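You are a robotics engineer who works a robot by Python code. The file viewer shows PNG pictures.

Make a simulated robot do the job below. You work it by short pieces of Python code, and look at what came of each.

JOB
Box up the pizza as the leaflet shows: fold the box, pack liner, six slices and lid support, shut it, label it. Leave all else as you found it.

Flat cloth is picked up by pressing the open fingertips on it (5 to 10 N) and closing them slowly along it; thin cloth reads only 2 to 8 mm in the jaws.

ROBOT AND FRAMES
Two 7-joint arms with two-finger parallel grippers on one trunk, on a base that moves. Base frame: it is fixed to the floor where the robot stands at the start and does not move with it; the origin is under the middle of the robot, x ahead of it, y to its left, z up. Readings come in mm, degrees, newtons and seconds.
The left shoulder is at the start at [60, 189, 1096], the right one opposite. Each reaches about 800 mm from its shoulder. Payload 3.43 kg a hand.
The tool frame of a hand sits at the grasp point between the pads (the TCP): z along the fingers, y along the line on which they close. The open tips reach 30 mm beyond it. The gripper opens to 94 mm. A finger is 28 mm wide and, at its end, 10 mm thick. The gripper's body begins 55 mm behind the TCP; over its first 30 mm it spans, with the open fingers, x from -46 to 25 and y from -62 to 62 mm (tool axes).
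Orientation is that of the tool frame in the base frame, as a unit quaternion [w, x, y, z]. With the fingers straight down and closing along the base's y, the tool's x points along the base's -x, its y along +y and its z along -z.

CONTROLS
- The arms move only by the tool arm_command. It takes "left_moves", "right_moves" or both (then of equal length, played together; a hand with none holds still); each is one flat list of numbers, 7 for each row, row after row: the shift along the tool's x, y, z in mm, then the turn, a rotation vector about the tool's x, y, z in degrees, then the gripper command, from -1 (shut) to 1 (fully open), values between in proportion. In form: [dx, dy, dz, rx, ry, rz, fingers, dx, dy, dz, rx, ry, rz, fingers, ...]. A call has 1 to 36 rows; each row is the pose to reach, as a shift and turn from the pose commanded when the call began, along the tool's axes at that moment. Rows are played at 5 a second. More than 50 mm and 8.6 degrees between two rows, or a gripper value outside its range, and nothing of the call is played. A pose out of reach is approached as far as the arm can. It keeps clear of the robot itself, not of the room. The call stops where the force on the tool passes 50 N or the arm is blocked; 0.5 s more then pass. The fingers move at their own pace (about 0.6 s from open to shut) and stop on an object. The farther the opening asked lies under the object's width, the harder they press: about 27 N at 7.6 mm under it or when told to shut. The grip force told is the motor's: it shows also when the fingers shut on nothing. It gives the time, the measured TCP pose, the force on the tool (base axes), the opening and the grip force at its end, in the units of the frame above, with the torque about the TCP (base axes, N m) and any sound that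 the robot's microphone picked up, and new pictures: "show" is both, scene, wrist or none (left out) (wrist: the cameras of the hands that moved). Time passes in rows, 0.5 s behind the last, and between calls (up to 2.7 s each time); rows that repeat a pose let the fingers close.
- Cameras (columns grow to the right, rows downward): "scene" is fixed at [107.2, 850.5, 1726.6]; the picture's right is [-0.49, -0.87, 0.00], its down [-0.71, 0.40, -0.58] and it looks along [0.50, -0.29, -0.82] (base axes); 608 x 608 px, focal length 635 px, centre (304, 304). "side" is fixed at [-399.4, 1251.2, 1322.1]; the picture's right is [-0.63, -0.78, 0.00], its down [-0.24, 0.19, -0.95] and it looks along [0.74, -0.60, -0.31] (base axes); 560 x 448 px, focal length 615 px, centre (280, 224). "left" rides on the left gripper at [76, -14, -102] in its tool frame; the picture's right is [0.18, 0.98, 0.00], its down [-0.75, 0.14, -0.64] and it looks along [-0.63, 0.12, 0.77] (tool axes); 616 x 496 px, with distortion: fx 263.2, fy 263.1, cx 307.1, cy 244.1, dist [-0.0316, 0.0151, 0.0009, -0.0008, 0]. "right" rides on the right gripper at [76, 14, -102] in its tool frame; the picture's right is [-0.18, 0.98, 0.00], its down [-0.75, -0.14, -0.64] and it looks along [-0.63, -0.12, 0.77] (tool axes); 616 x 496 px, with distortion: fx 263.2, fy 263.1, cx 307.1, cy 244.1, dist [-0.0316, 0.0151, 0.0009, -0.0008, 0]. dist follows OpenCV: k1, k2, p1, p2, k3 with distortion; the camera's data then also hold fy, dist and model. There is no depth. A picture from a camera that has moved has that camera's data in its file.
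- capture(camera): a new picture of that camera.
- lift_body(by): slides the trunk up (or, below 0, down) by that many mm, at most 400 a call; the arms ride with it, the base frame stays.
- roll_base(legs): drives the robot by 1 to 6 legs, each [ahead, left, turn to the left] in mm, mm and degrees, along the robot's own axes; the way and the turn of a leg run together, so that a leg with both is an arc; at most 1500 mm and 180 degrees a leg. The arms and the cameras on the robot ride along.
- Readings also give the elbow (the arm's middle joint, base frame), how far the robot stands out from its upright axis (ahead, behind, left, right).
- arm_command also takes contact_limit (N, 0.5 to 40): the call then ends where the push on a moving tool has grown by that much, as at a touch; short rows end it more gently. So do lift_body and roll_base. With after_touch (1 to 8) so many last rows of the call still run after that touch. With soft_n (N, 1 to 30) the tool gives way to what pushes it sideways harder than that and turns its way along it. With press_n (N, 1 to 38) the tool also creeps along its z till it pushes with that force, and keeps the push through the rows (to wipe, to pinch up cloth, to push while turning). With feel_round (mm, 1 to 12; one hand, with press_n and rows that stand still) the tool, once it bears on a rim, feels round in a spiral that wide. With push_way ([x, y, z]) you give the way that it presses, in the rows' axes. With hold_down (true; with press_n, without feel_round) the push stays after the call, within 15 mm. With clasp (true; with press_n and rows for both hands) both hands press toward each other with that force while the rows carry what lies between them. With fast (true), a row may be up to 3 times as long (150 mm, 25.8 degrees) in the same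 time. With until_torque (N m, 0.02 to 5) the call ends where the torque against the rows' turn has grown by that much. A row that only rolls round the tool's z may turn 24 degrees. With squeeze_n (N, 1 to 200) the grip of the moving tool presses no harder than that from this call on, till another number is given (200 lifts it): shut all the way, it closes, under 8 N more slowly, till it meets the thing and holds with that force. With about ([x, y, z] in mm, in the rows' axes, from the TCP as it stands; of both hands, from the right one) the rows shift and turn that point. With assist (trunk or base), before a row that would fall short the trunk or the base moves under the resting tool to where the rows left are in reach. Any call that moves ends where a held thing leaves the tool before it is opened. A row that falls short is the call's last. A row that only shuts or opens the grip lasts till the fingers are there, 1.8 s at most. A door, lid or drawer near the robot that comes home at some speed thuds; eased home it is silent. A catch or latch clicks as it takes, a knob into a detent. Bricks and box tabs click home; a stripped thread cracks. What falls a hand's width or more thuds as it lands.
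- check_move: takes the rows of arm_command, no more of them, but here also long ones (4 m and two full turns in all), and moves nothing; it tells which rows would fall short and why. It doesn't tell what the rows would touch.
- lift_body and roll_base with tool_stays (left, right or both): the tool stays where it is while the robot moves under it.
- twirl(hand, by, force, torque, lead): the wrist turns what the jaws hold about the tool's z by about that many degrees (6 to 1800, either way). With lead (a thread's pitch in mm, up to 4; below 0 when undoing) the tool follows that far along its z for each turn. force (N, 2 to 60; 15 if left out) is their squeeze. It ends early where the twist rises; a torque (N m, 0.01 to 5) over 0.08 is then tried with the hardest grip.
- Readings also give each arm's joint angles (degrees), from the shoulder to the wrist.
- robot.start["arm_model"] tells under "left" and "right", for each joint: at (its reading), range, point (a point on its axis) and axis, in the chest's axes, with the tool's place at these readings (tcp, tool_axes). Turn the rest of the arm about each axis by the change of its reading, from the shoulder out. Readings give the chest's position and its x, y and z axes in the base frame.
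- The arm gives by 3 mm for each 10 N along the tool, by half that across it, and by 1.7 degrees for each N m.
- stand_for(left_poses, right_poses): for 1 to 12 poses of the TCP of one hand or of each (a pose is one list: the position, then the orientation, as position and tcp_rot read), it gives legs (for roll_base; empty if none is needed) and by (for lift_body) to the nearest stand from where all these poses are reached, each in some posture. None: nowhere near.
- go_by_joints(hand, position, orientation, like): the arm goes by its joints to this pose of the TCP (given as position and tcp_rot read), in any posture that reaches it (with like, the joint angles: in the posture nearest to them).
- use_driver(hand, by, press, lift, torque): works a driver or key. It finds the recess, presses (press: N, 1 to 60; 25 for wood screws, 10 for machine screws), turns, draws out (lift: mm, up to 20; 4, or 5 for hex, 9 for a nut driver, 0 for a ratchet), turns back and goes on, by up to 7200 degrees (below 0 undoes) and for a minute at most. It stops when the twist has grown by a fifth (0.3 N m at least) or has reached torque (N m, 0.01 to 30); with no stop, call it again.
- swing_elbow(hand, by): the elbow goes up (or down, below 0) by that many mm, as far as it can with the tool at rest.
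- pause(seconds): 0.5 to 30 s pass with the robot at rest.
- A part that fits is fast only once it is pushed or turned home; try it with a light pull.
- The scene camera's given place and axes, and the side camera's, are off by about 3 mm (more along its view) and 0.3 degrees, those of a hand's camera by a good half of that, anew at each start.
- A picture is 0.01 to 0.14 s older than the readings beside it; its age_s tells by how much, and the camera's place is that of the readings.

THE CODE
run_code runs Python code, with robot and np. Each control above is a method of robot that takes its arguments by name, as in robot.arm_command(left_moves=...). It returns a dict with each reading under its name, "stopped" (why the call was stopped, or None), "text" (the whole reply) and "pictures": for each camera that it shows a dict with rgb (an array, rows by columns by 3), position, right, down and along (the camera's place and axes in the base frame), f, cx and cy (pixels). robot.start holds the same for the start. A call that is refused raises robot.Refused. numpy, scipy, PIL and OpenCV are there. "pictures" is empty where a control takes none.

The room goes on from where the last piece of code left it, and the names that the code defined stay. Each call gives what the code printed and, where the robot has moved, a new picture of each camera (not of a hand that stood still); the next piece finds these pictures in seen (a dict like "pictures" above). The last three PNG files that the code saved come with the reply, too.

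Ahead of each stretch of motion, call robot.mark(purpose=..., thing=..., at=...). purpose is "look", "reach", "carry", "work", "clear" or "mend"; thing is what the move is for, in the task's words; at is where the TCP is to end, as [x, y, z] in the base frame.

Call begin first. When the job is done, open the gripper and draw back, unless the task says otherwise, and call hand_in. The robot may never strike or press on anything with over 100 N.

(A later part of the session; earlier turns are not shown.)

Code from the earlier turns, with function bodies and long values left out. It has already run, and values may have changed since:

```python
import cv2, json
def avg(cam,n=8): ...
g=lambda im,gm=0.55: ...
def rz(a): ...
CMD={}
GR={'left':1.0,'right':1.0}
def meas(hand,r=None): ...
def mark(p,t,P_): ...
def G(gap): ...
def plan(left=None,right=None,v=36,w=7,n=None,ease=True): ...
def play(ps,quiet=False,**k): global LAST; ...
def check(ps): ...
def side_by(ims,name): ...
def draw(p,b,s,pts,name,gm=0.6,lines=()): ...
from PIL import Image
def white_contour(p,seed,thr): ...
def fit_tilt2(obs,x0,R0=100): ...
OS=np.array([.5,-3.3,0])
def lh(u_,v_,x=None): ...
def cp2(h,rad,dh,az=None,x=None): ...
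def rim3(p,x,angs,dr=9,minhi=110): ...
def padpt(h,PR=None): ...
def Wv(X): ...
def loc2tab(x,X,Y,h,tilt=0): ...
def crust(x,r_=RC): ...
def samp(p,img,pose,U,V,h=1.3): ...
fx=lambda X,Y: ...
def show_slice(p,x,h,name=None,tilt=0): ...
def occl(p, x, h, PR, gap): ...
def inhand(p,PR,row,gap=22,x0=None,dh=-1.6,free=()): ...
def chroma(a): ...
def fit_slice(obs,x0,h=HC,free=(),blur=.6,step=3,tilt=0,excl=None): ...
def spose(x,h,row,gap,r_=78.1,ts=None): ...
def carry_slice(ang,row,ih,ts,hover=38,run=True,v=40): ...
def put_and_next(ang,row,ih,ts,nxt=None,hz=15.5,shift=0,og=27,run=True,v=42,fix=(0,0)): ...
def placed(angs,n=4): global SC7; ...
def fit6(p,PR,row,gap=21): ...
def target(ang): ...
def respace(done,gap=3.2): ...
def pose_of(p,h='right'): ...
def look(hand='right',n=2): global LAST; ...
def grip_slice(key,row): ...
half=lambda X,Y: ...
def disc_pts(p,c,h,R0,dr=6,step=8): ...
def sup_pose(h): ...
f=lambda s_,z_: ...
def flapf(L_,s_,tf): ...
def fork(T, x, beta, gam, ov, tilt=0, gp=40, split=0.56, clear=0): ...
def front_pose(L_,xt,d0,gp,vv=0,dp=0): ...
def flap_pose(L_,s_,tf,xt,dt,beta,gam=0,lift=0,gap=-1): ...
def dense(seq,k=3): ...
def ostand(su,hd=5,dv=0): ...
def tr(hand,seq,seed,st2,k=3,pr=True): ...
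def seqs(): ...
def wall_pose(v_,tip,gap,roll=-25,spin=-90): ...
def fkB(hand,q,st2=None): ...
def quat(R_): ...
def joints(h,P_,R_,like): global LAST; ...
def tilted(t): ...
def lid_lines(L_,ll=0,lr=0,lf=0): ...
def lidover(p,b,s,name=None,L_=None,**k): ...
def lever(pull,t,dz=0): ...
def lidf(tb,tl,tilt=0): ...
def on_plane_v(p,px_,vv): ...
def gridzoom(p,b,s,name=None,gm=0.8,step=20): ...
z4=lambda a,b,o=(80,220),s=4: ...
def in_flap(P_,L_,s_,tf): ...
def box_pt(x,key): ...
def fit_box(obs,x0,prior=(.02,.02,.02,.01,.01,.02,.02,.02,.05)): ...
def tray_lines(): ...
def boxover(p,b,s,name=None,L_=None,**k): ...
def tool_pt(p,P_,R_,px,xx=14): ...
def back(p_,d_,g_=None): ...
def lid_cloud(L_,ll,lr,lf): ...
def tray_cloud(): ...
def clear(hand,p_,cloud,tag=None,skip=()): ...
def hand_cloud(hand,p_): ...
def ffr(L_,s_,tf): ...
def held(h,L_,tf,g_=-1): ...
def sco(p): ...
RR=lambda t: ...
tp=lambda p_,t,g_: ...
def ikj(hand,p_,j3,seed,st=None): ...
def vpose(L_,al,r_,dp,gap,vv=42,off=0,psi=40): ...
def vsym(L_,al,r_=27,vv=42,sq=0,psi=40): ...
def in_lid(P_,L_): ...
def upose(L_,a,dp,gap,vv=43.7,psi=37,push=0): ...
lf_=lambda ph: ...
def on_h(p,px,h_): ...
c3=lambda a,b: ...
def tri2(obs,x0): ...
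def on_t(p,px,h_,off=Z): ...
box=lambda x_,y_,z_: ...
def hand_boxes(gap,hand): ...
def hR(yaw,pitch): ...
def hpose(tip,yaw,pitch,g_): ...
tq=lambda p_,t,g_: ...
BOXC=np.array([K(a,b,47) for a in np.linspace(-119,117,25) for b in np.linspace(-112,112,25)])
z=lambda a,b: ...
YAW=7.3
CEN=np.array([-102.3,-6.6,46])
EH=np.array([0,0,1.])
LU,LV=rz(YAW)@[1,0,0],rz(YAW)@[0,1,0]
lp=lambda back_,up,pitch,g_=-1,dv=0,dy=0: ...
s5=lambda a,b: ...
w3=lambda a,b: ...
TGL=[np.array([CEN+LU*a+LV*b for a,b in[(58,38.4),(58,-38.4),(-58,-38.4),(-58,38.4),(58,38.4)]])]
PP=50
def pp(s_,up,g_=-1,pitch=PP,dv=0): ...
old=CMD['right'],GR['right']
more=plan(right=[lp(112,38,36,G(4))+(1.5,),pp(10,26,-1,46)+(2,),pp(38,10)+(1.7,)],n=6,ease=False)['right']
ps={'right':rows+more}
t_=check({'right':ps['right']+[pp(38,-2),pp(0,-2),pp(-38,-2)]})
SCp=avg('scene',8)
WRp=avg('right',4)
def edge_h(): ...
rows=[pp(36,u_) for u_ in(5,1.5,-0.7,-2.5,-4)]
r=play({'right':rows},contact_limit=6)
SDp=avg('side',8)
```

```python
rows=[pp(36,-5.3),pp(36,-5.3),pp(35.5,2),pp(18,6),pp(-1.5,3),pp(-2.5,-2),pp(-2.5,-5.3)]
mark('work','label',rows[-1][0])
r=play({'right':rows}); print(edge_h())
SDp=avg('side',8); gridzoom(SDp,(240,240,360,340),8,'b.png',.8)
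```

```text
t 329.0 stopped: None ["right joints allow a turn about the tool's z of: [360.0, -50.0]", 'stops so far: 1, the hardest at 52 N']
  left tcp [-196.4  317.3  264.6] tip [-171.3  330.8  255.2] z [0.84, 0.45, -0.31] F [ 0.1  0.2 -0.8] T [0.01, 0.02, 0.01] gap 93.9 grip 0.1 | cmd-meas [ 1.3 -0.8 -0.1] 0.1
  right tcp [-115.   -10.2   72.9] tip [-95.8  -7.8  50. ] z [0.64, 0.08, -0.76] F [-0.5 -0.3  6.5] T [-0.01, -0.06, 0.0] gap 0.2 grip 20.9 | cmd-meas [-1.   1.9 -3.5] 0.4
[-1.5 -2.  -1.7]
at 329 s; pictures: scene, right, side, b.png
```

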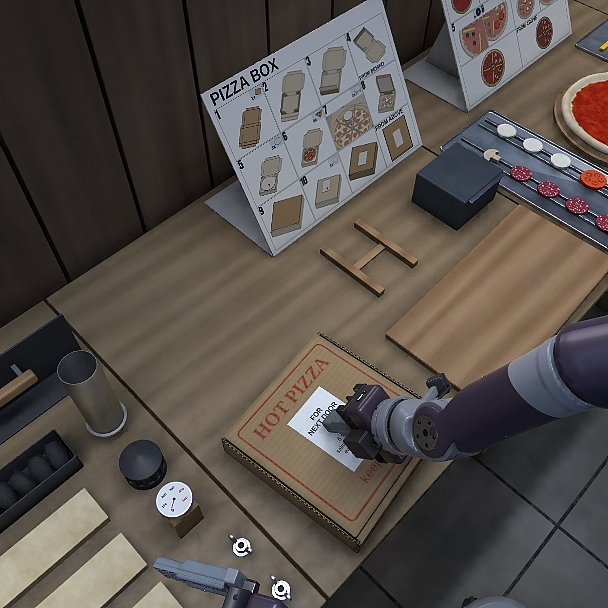

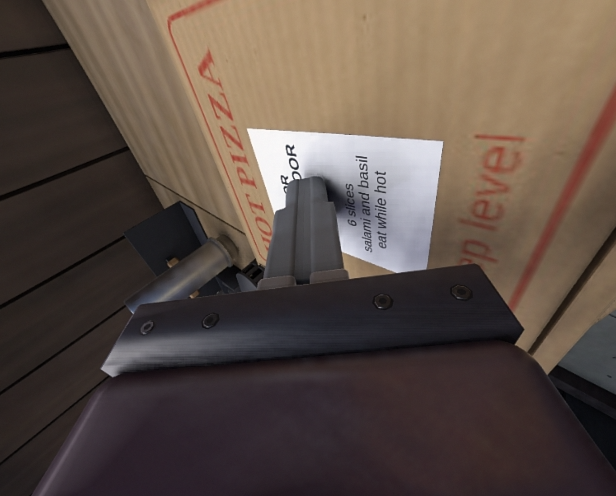

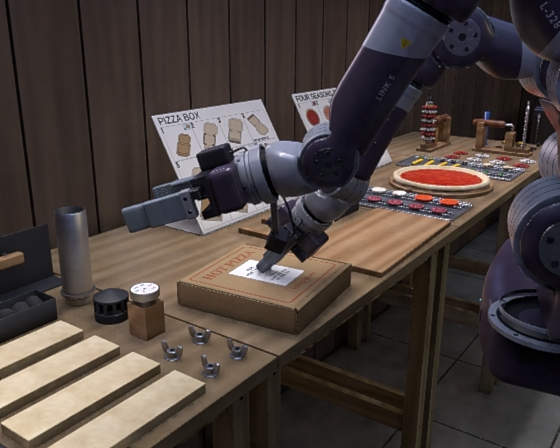

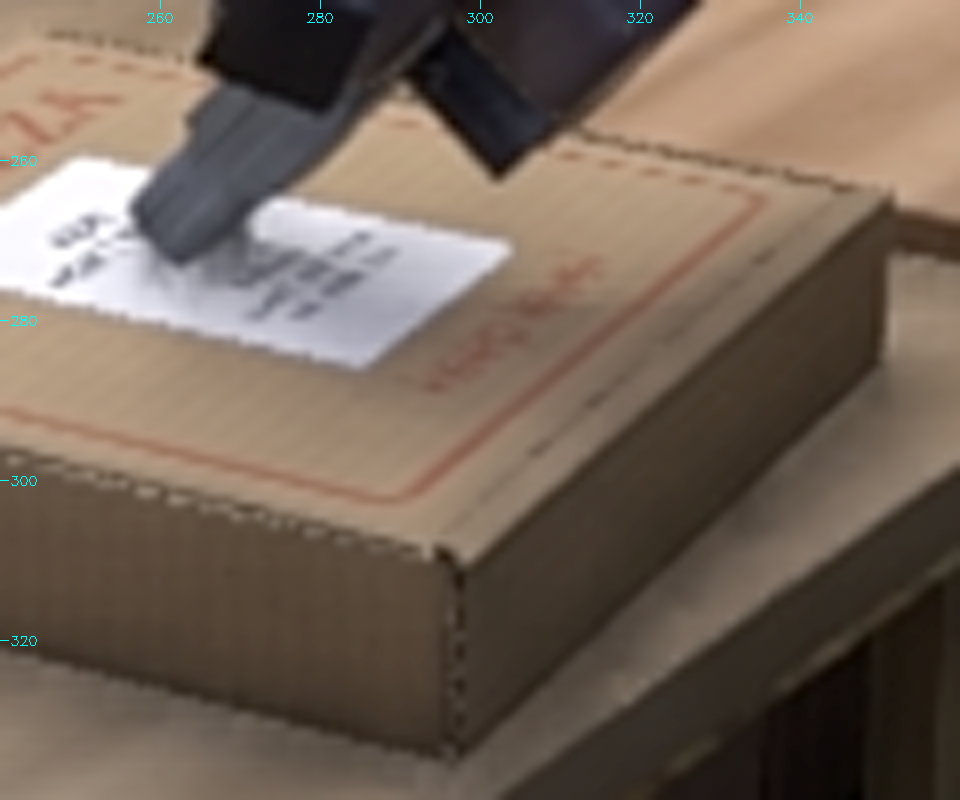

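```python
rows=[pp(-2.5,-6.7),pp(-2.5,-6.7),pp(-3,2),pp(-22,6),pp(-41,3),pp(-42,-2.5),pp(-42,-6.7)]
mark('work','label',rows[-1][0])
r=play({'right':rows}); print(edge_h())
SDp=avg('side',8); gridzoom(SDp,(240,240,360,340),8,'b.png',.8)
```

```text
t 330.8 stopped: None ["right joints allow a turn about the tool's z of: [350.0, -60.0]", 'stops so far: 1, the hardest at 52 N']
  left tcp [-196.6  317.1  264.6] tip [-171.5  330.6  255.2] z [0.84, 0.45, -0.31] F [0.6 0.3 1.2] T [0.01, 0.02, -0.02] gap 93.9 grip 0.1 | cmd-meas [ 1.6 -0.7 -0.1] 0.3
  right tcp [-155.2  -13.9   69.7] tip [-135.9  -11.5   46.9] z [0.64, 0.08, -0.76] F [ 0.9 -2.6  5.9] T [-0.1, -0.13, -0.02] gap 0.2 grip 20.9 | cmd-meas [-0.1  0.5 -1.7] 0.4
[-41.8  -0.6  -4.9]
at 331 s; pictures: scene, right, side, b.png
```

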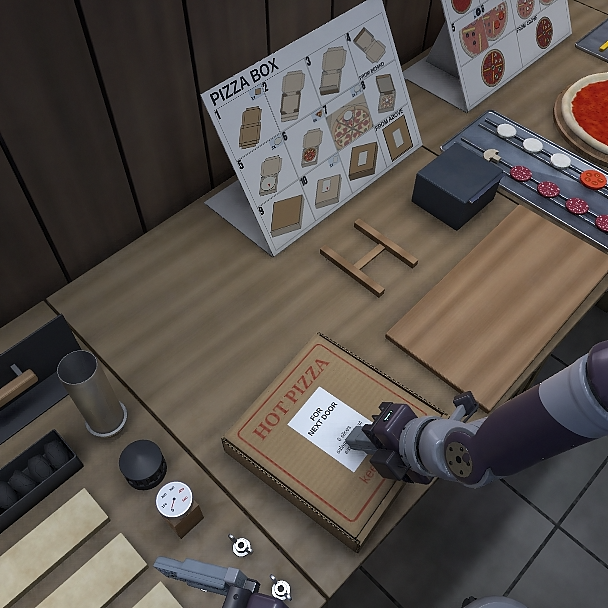

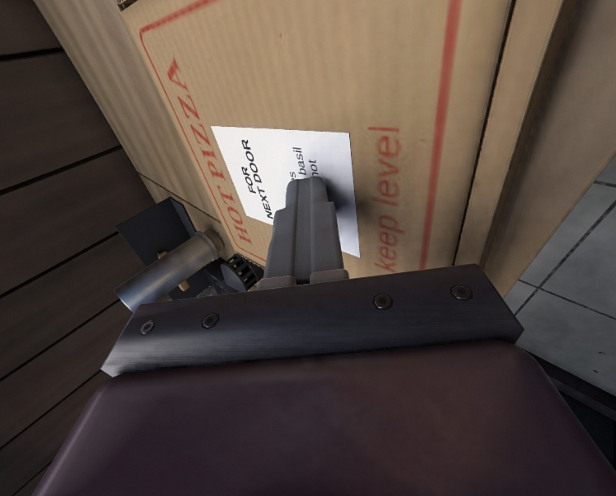

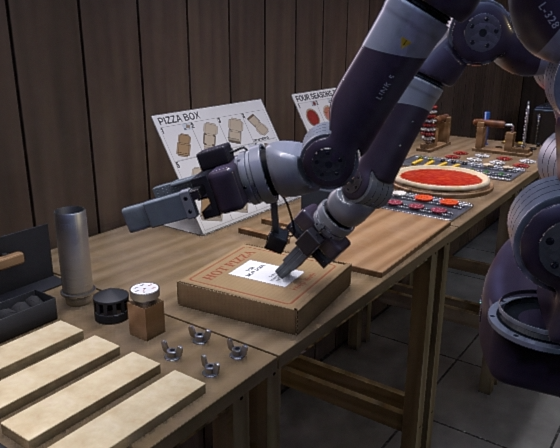

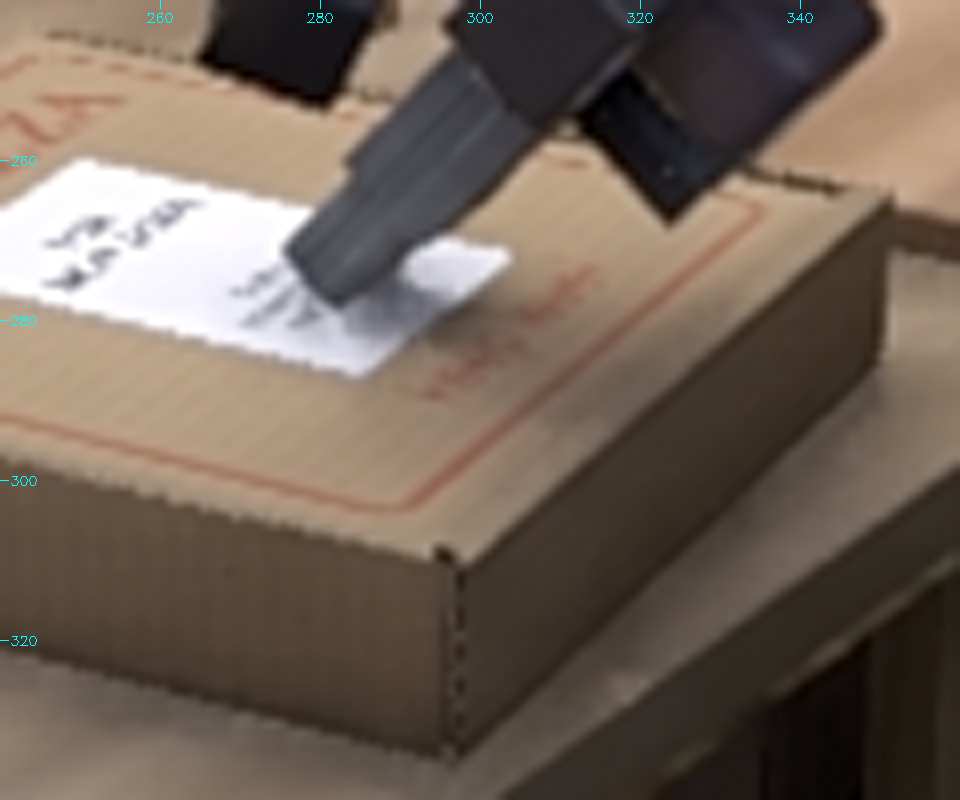

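```python
end=hpose((-175,-190,170),YAW,50,1)
ps=plan(right=[pp(-44,14)+(1.3,),pp(-58,70,G(50),dv=-60)+(2.6,),end+(3.6,)],n=8,ease=False)
t_=check(ps); assert t_.startswith('every'),t_
mark('clear','label and box',end[0])
r=play(ps)
SCp=avg('scene',12); WRp=avg('right',6); SDp=avg('side',12)
side_by([draw(sco(SCp),(210,320,460,560),3.8,[],None,.9,lines=TGL),gridzoom(SDp,(170,230,370,345),4.5,None,.7)],'a.png')
Image.fromarray(cv2.resize(g(WRp['rgb'][:320],.8),None,fx=2.5,fy=2.5,interpolation=cv2.INTER_CUBIC)).save('b.png')
```

```text
t 333.1 stopped: None ["right joints allow a turn about the tool's z of: [260.0, -110.0]", 'stops so far: 1, the hardest at 52 N']
  left tcp [-196.7  317.   264.7] tip [-171.5  330.5  255.3] z [0.84, 0.45, -0.31] F [-1.  -0.5 -0.4] T [0.02, -0.01, 0.04] gap 93.9 grip 0.1 | cmd-meas [ 1.6 -0.6 -0.2] 0.3
  right tcp [-194.5 -193.2  192.8] tip [-175.3 -190.7  169.8] z [0.64, 0.08, -0.77] F [-0.4 -0.6 -0.2] T [0.02, -0.01, 0.02] gap 94.1 grip 0.1 | cmd-meas [0.3 0.8 0.2] 0.2
at 333 s; pictures: scene, right, side, a.png, b.png
```

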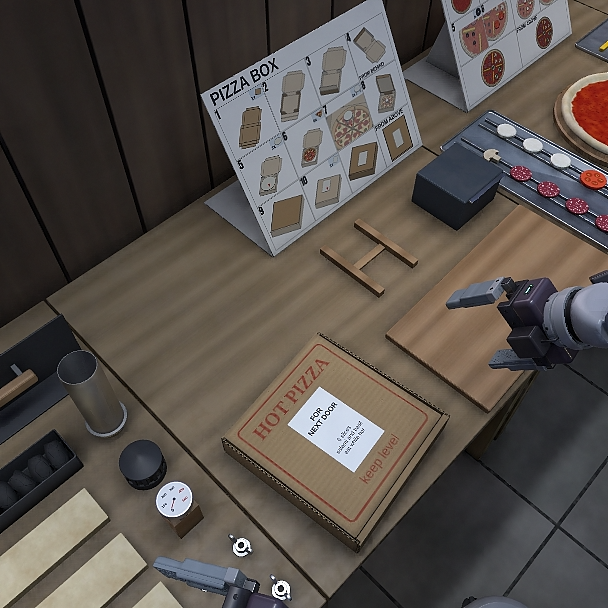

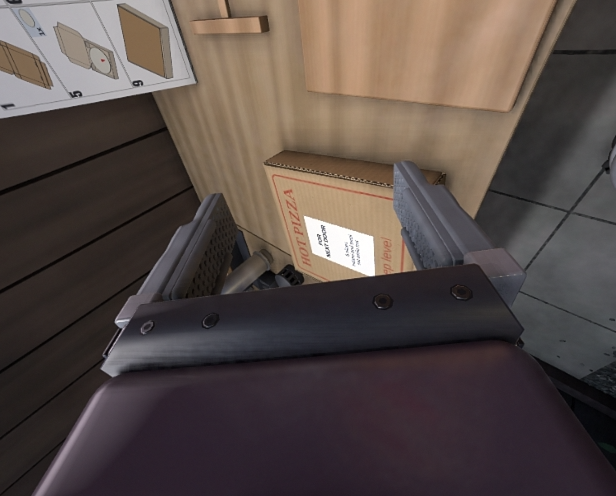

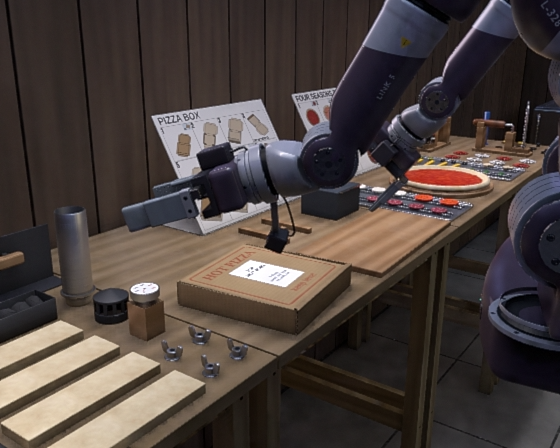

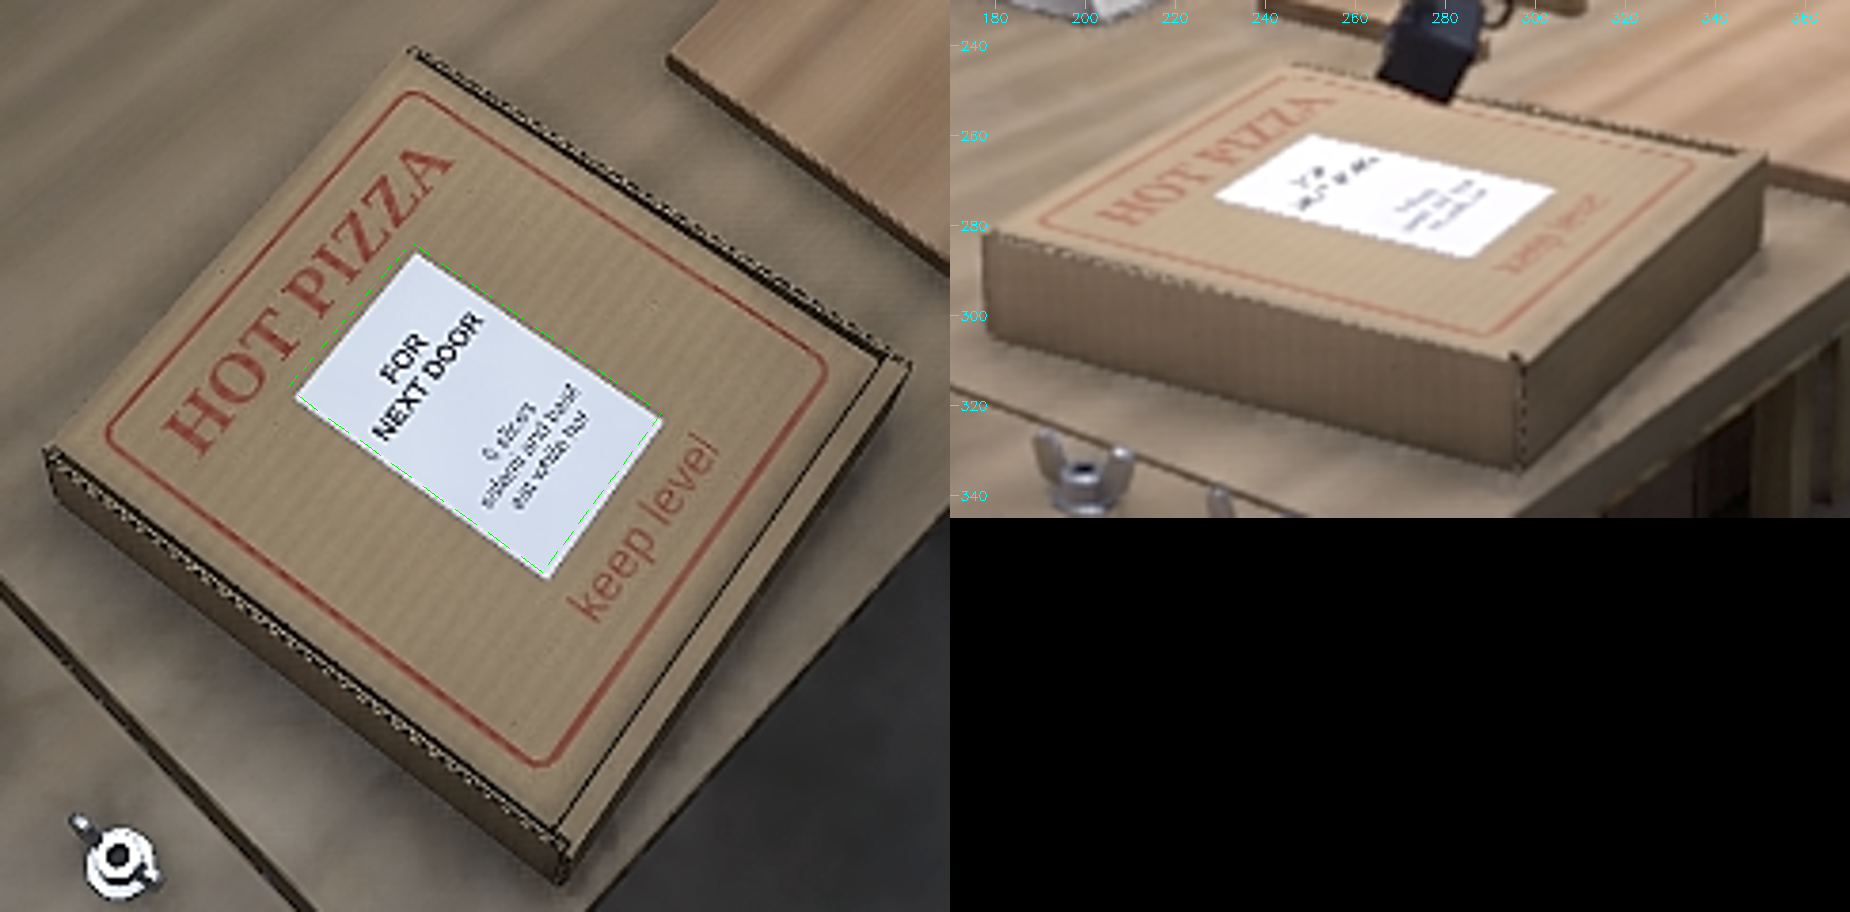

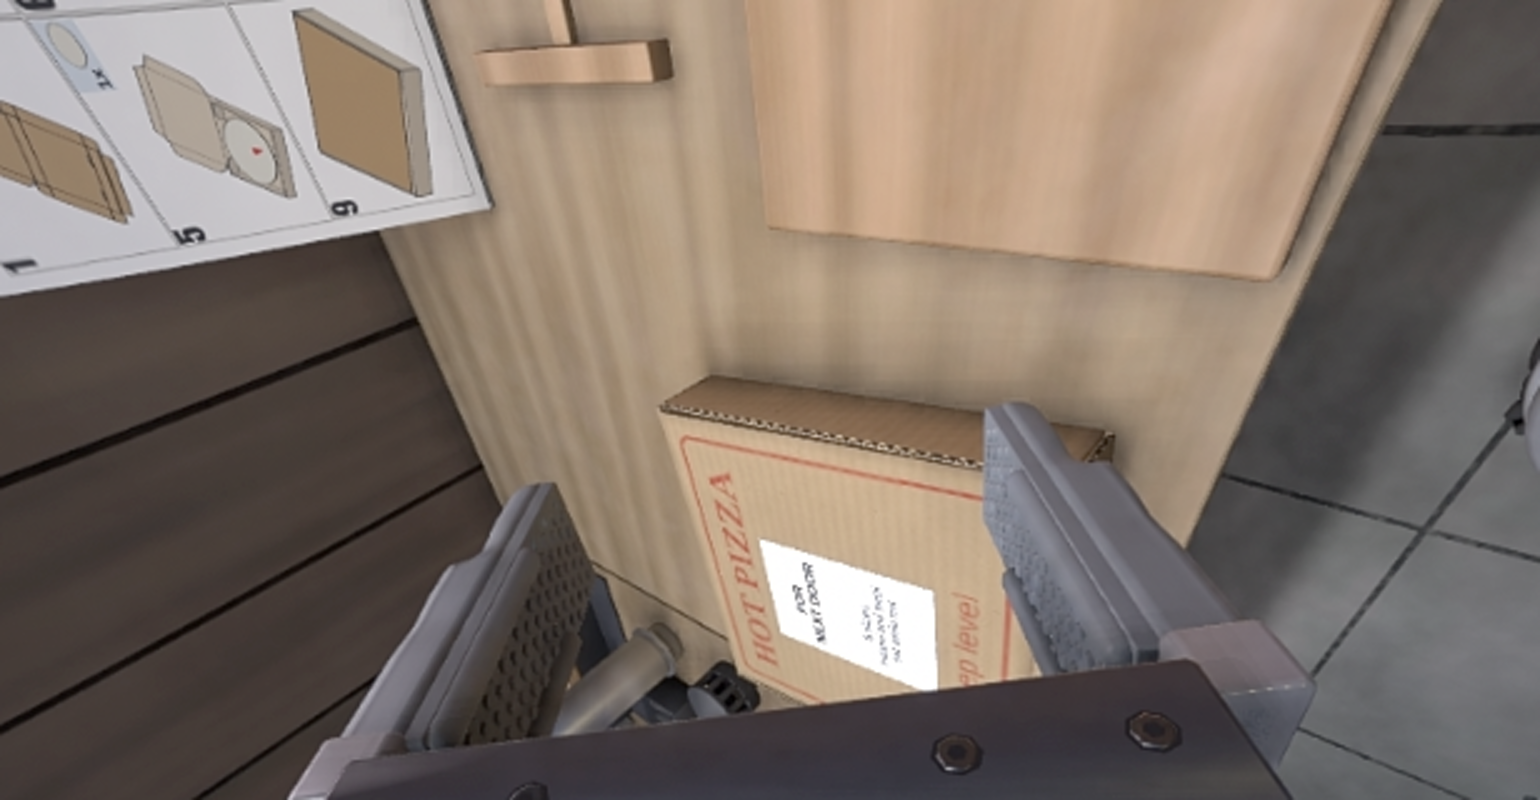

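```python
zz=lambda a,b:(210+a/3.8,320+b/3.8)
lab=np.array([on_t(SCp,zz(*q_),43.5,OS) for q_ in[(417,252),(294,400),(549,580),(664,421)]]); frm=np.array([on_t(SCp,zz(*q_),43.5,OS) for q_ in[(413,91),(106,436),(543,767),(828,371)]])
ang=lambda c:np.degrees(np.arctan2(*((c[0]+c[1]-c[2]-c[3])[::-1])))
print('label - lid centre',lab.mean(0)-frm.mean(0),'turn',round(ang(lab)-ang(frm),1))
s0=robot.start['pictures']['scene']['rgb']; d0=robot.start['pictures']['side']['rgb']
Image.fromarray(np.hstack([g(s0,.8),g(SCp['rgb'],.8)])).save('a.png')
mix=lambda a,b:np.dstack([cv2.cvtColor(a,cv2.COLOR_RGB2GRAY),cv2.cvtColor(b,cv2.COLOR_RGB2GRAY),cv2.cvtColor(b,cv2.COLOR_RGB2GRAY)])
side_by([cv2.resize(g(mix(s0,SCp['rgb']),.7),None,fx=1.4,fy=1.4),cv2.resize(g(mix(d0,SDp['rgb']),.7),None,fx=1.6,fy=1.6)],'b.png')
```

```text
label - lid centre [-4.5  0.3] turn 0.8
at 333 s; pictures: a.png, b.png
```

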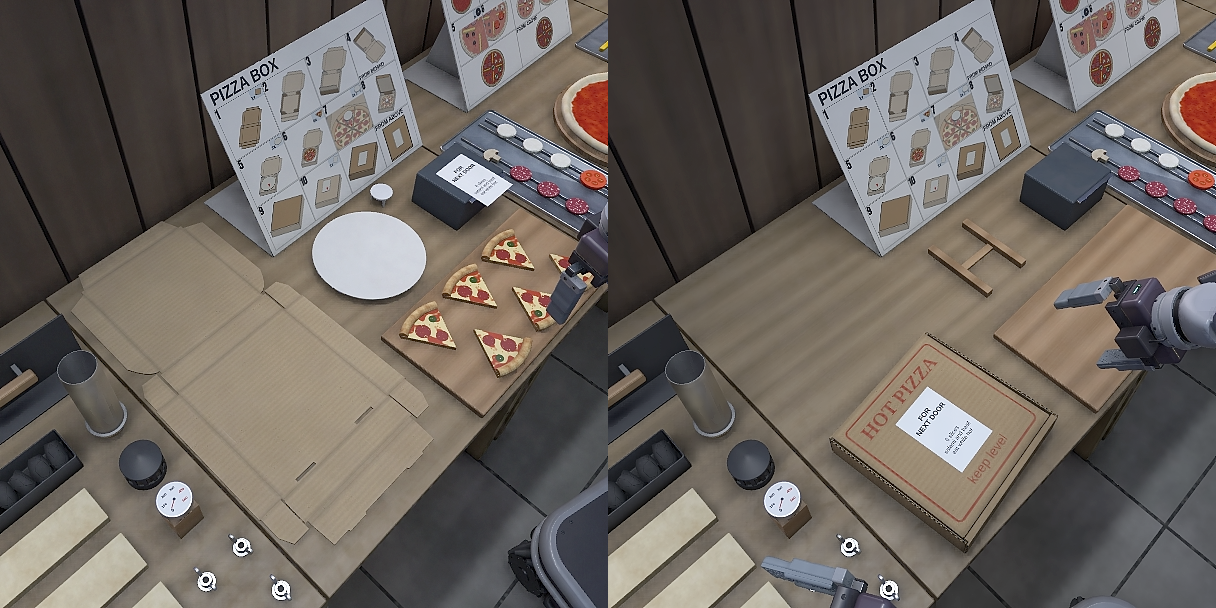

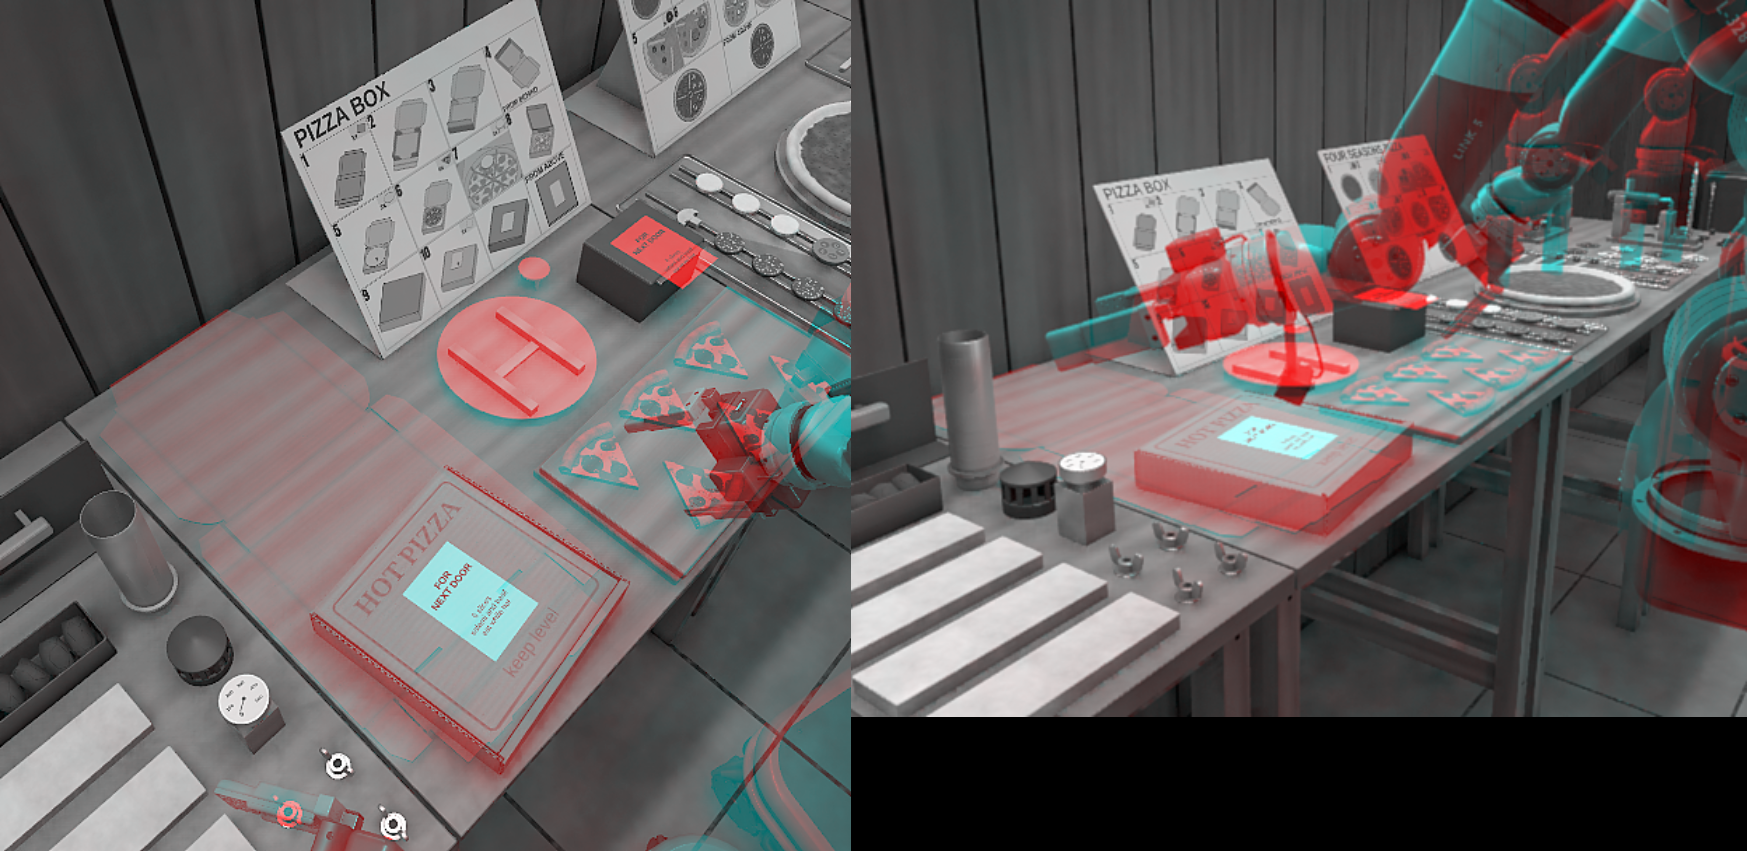

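Request:
hand_in()

```text
Handed in.
```

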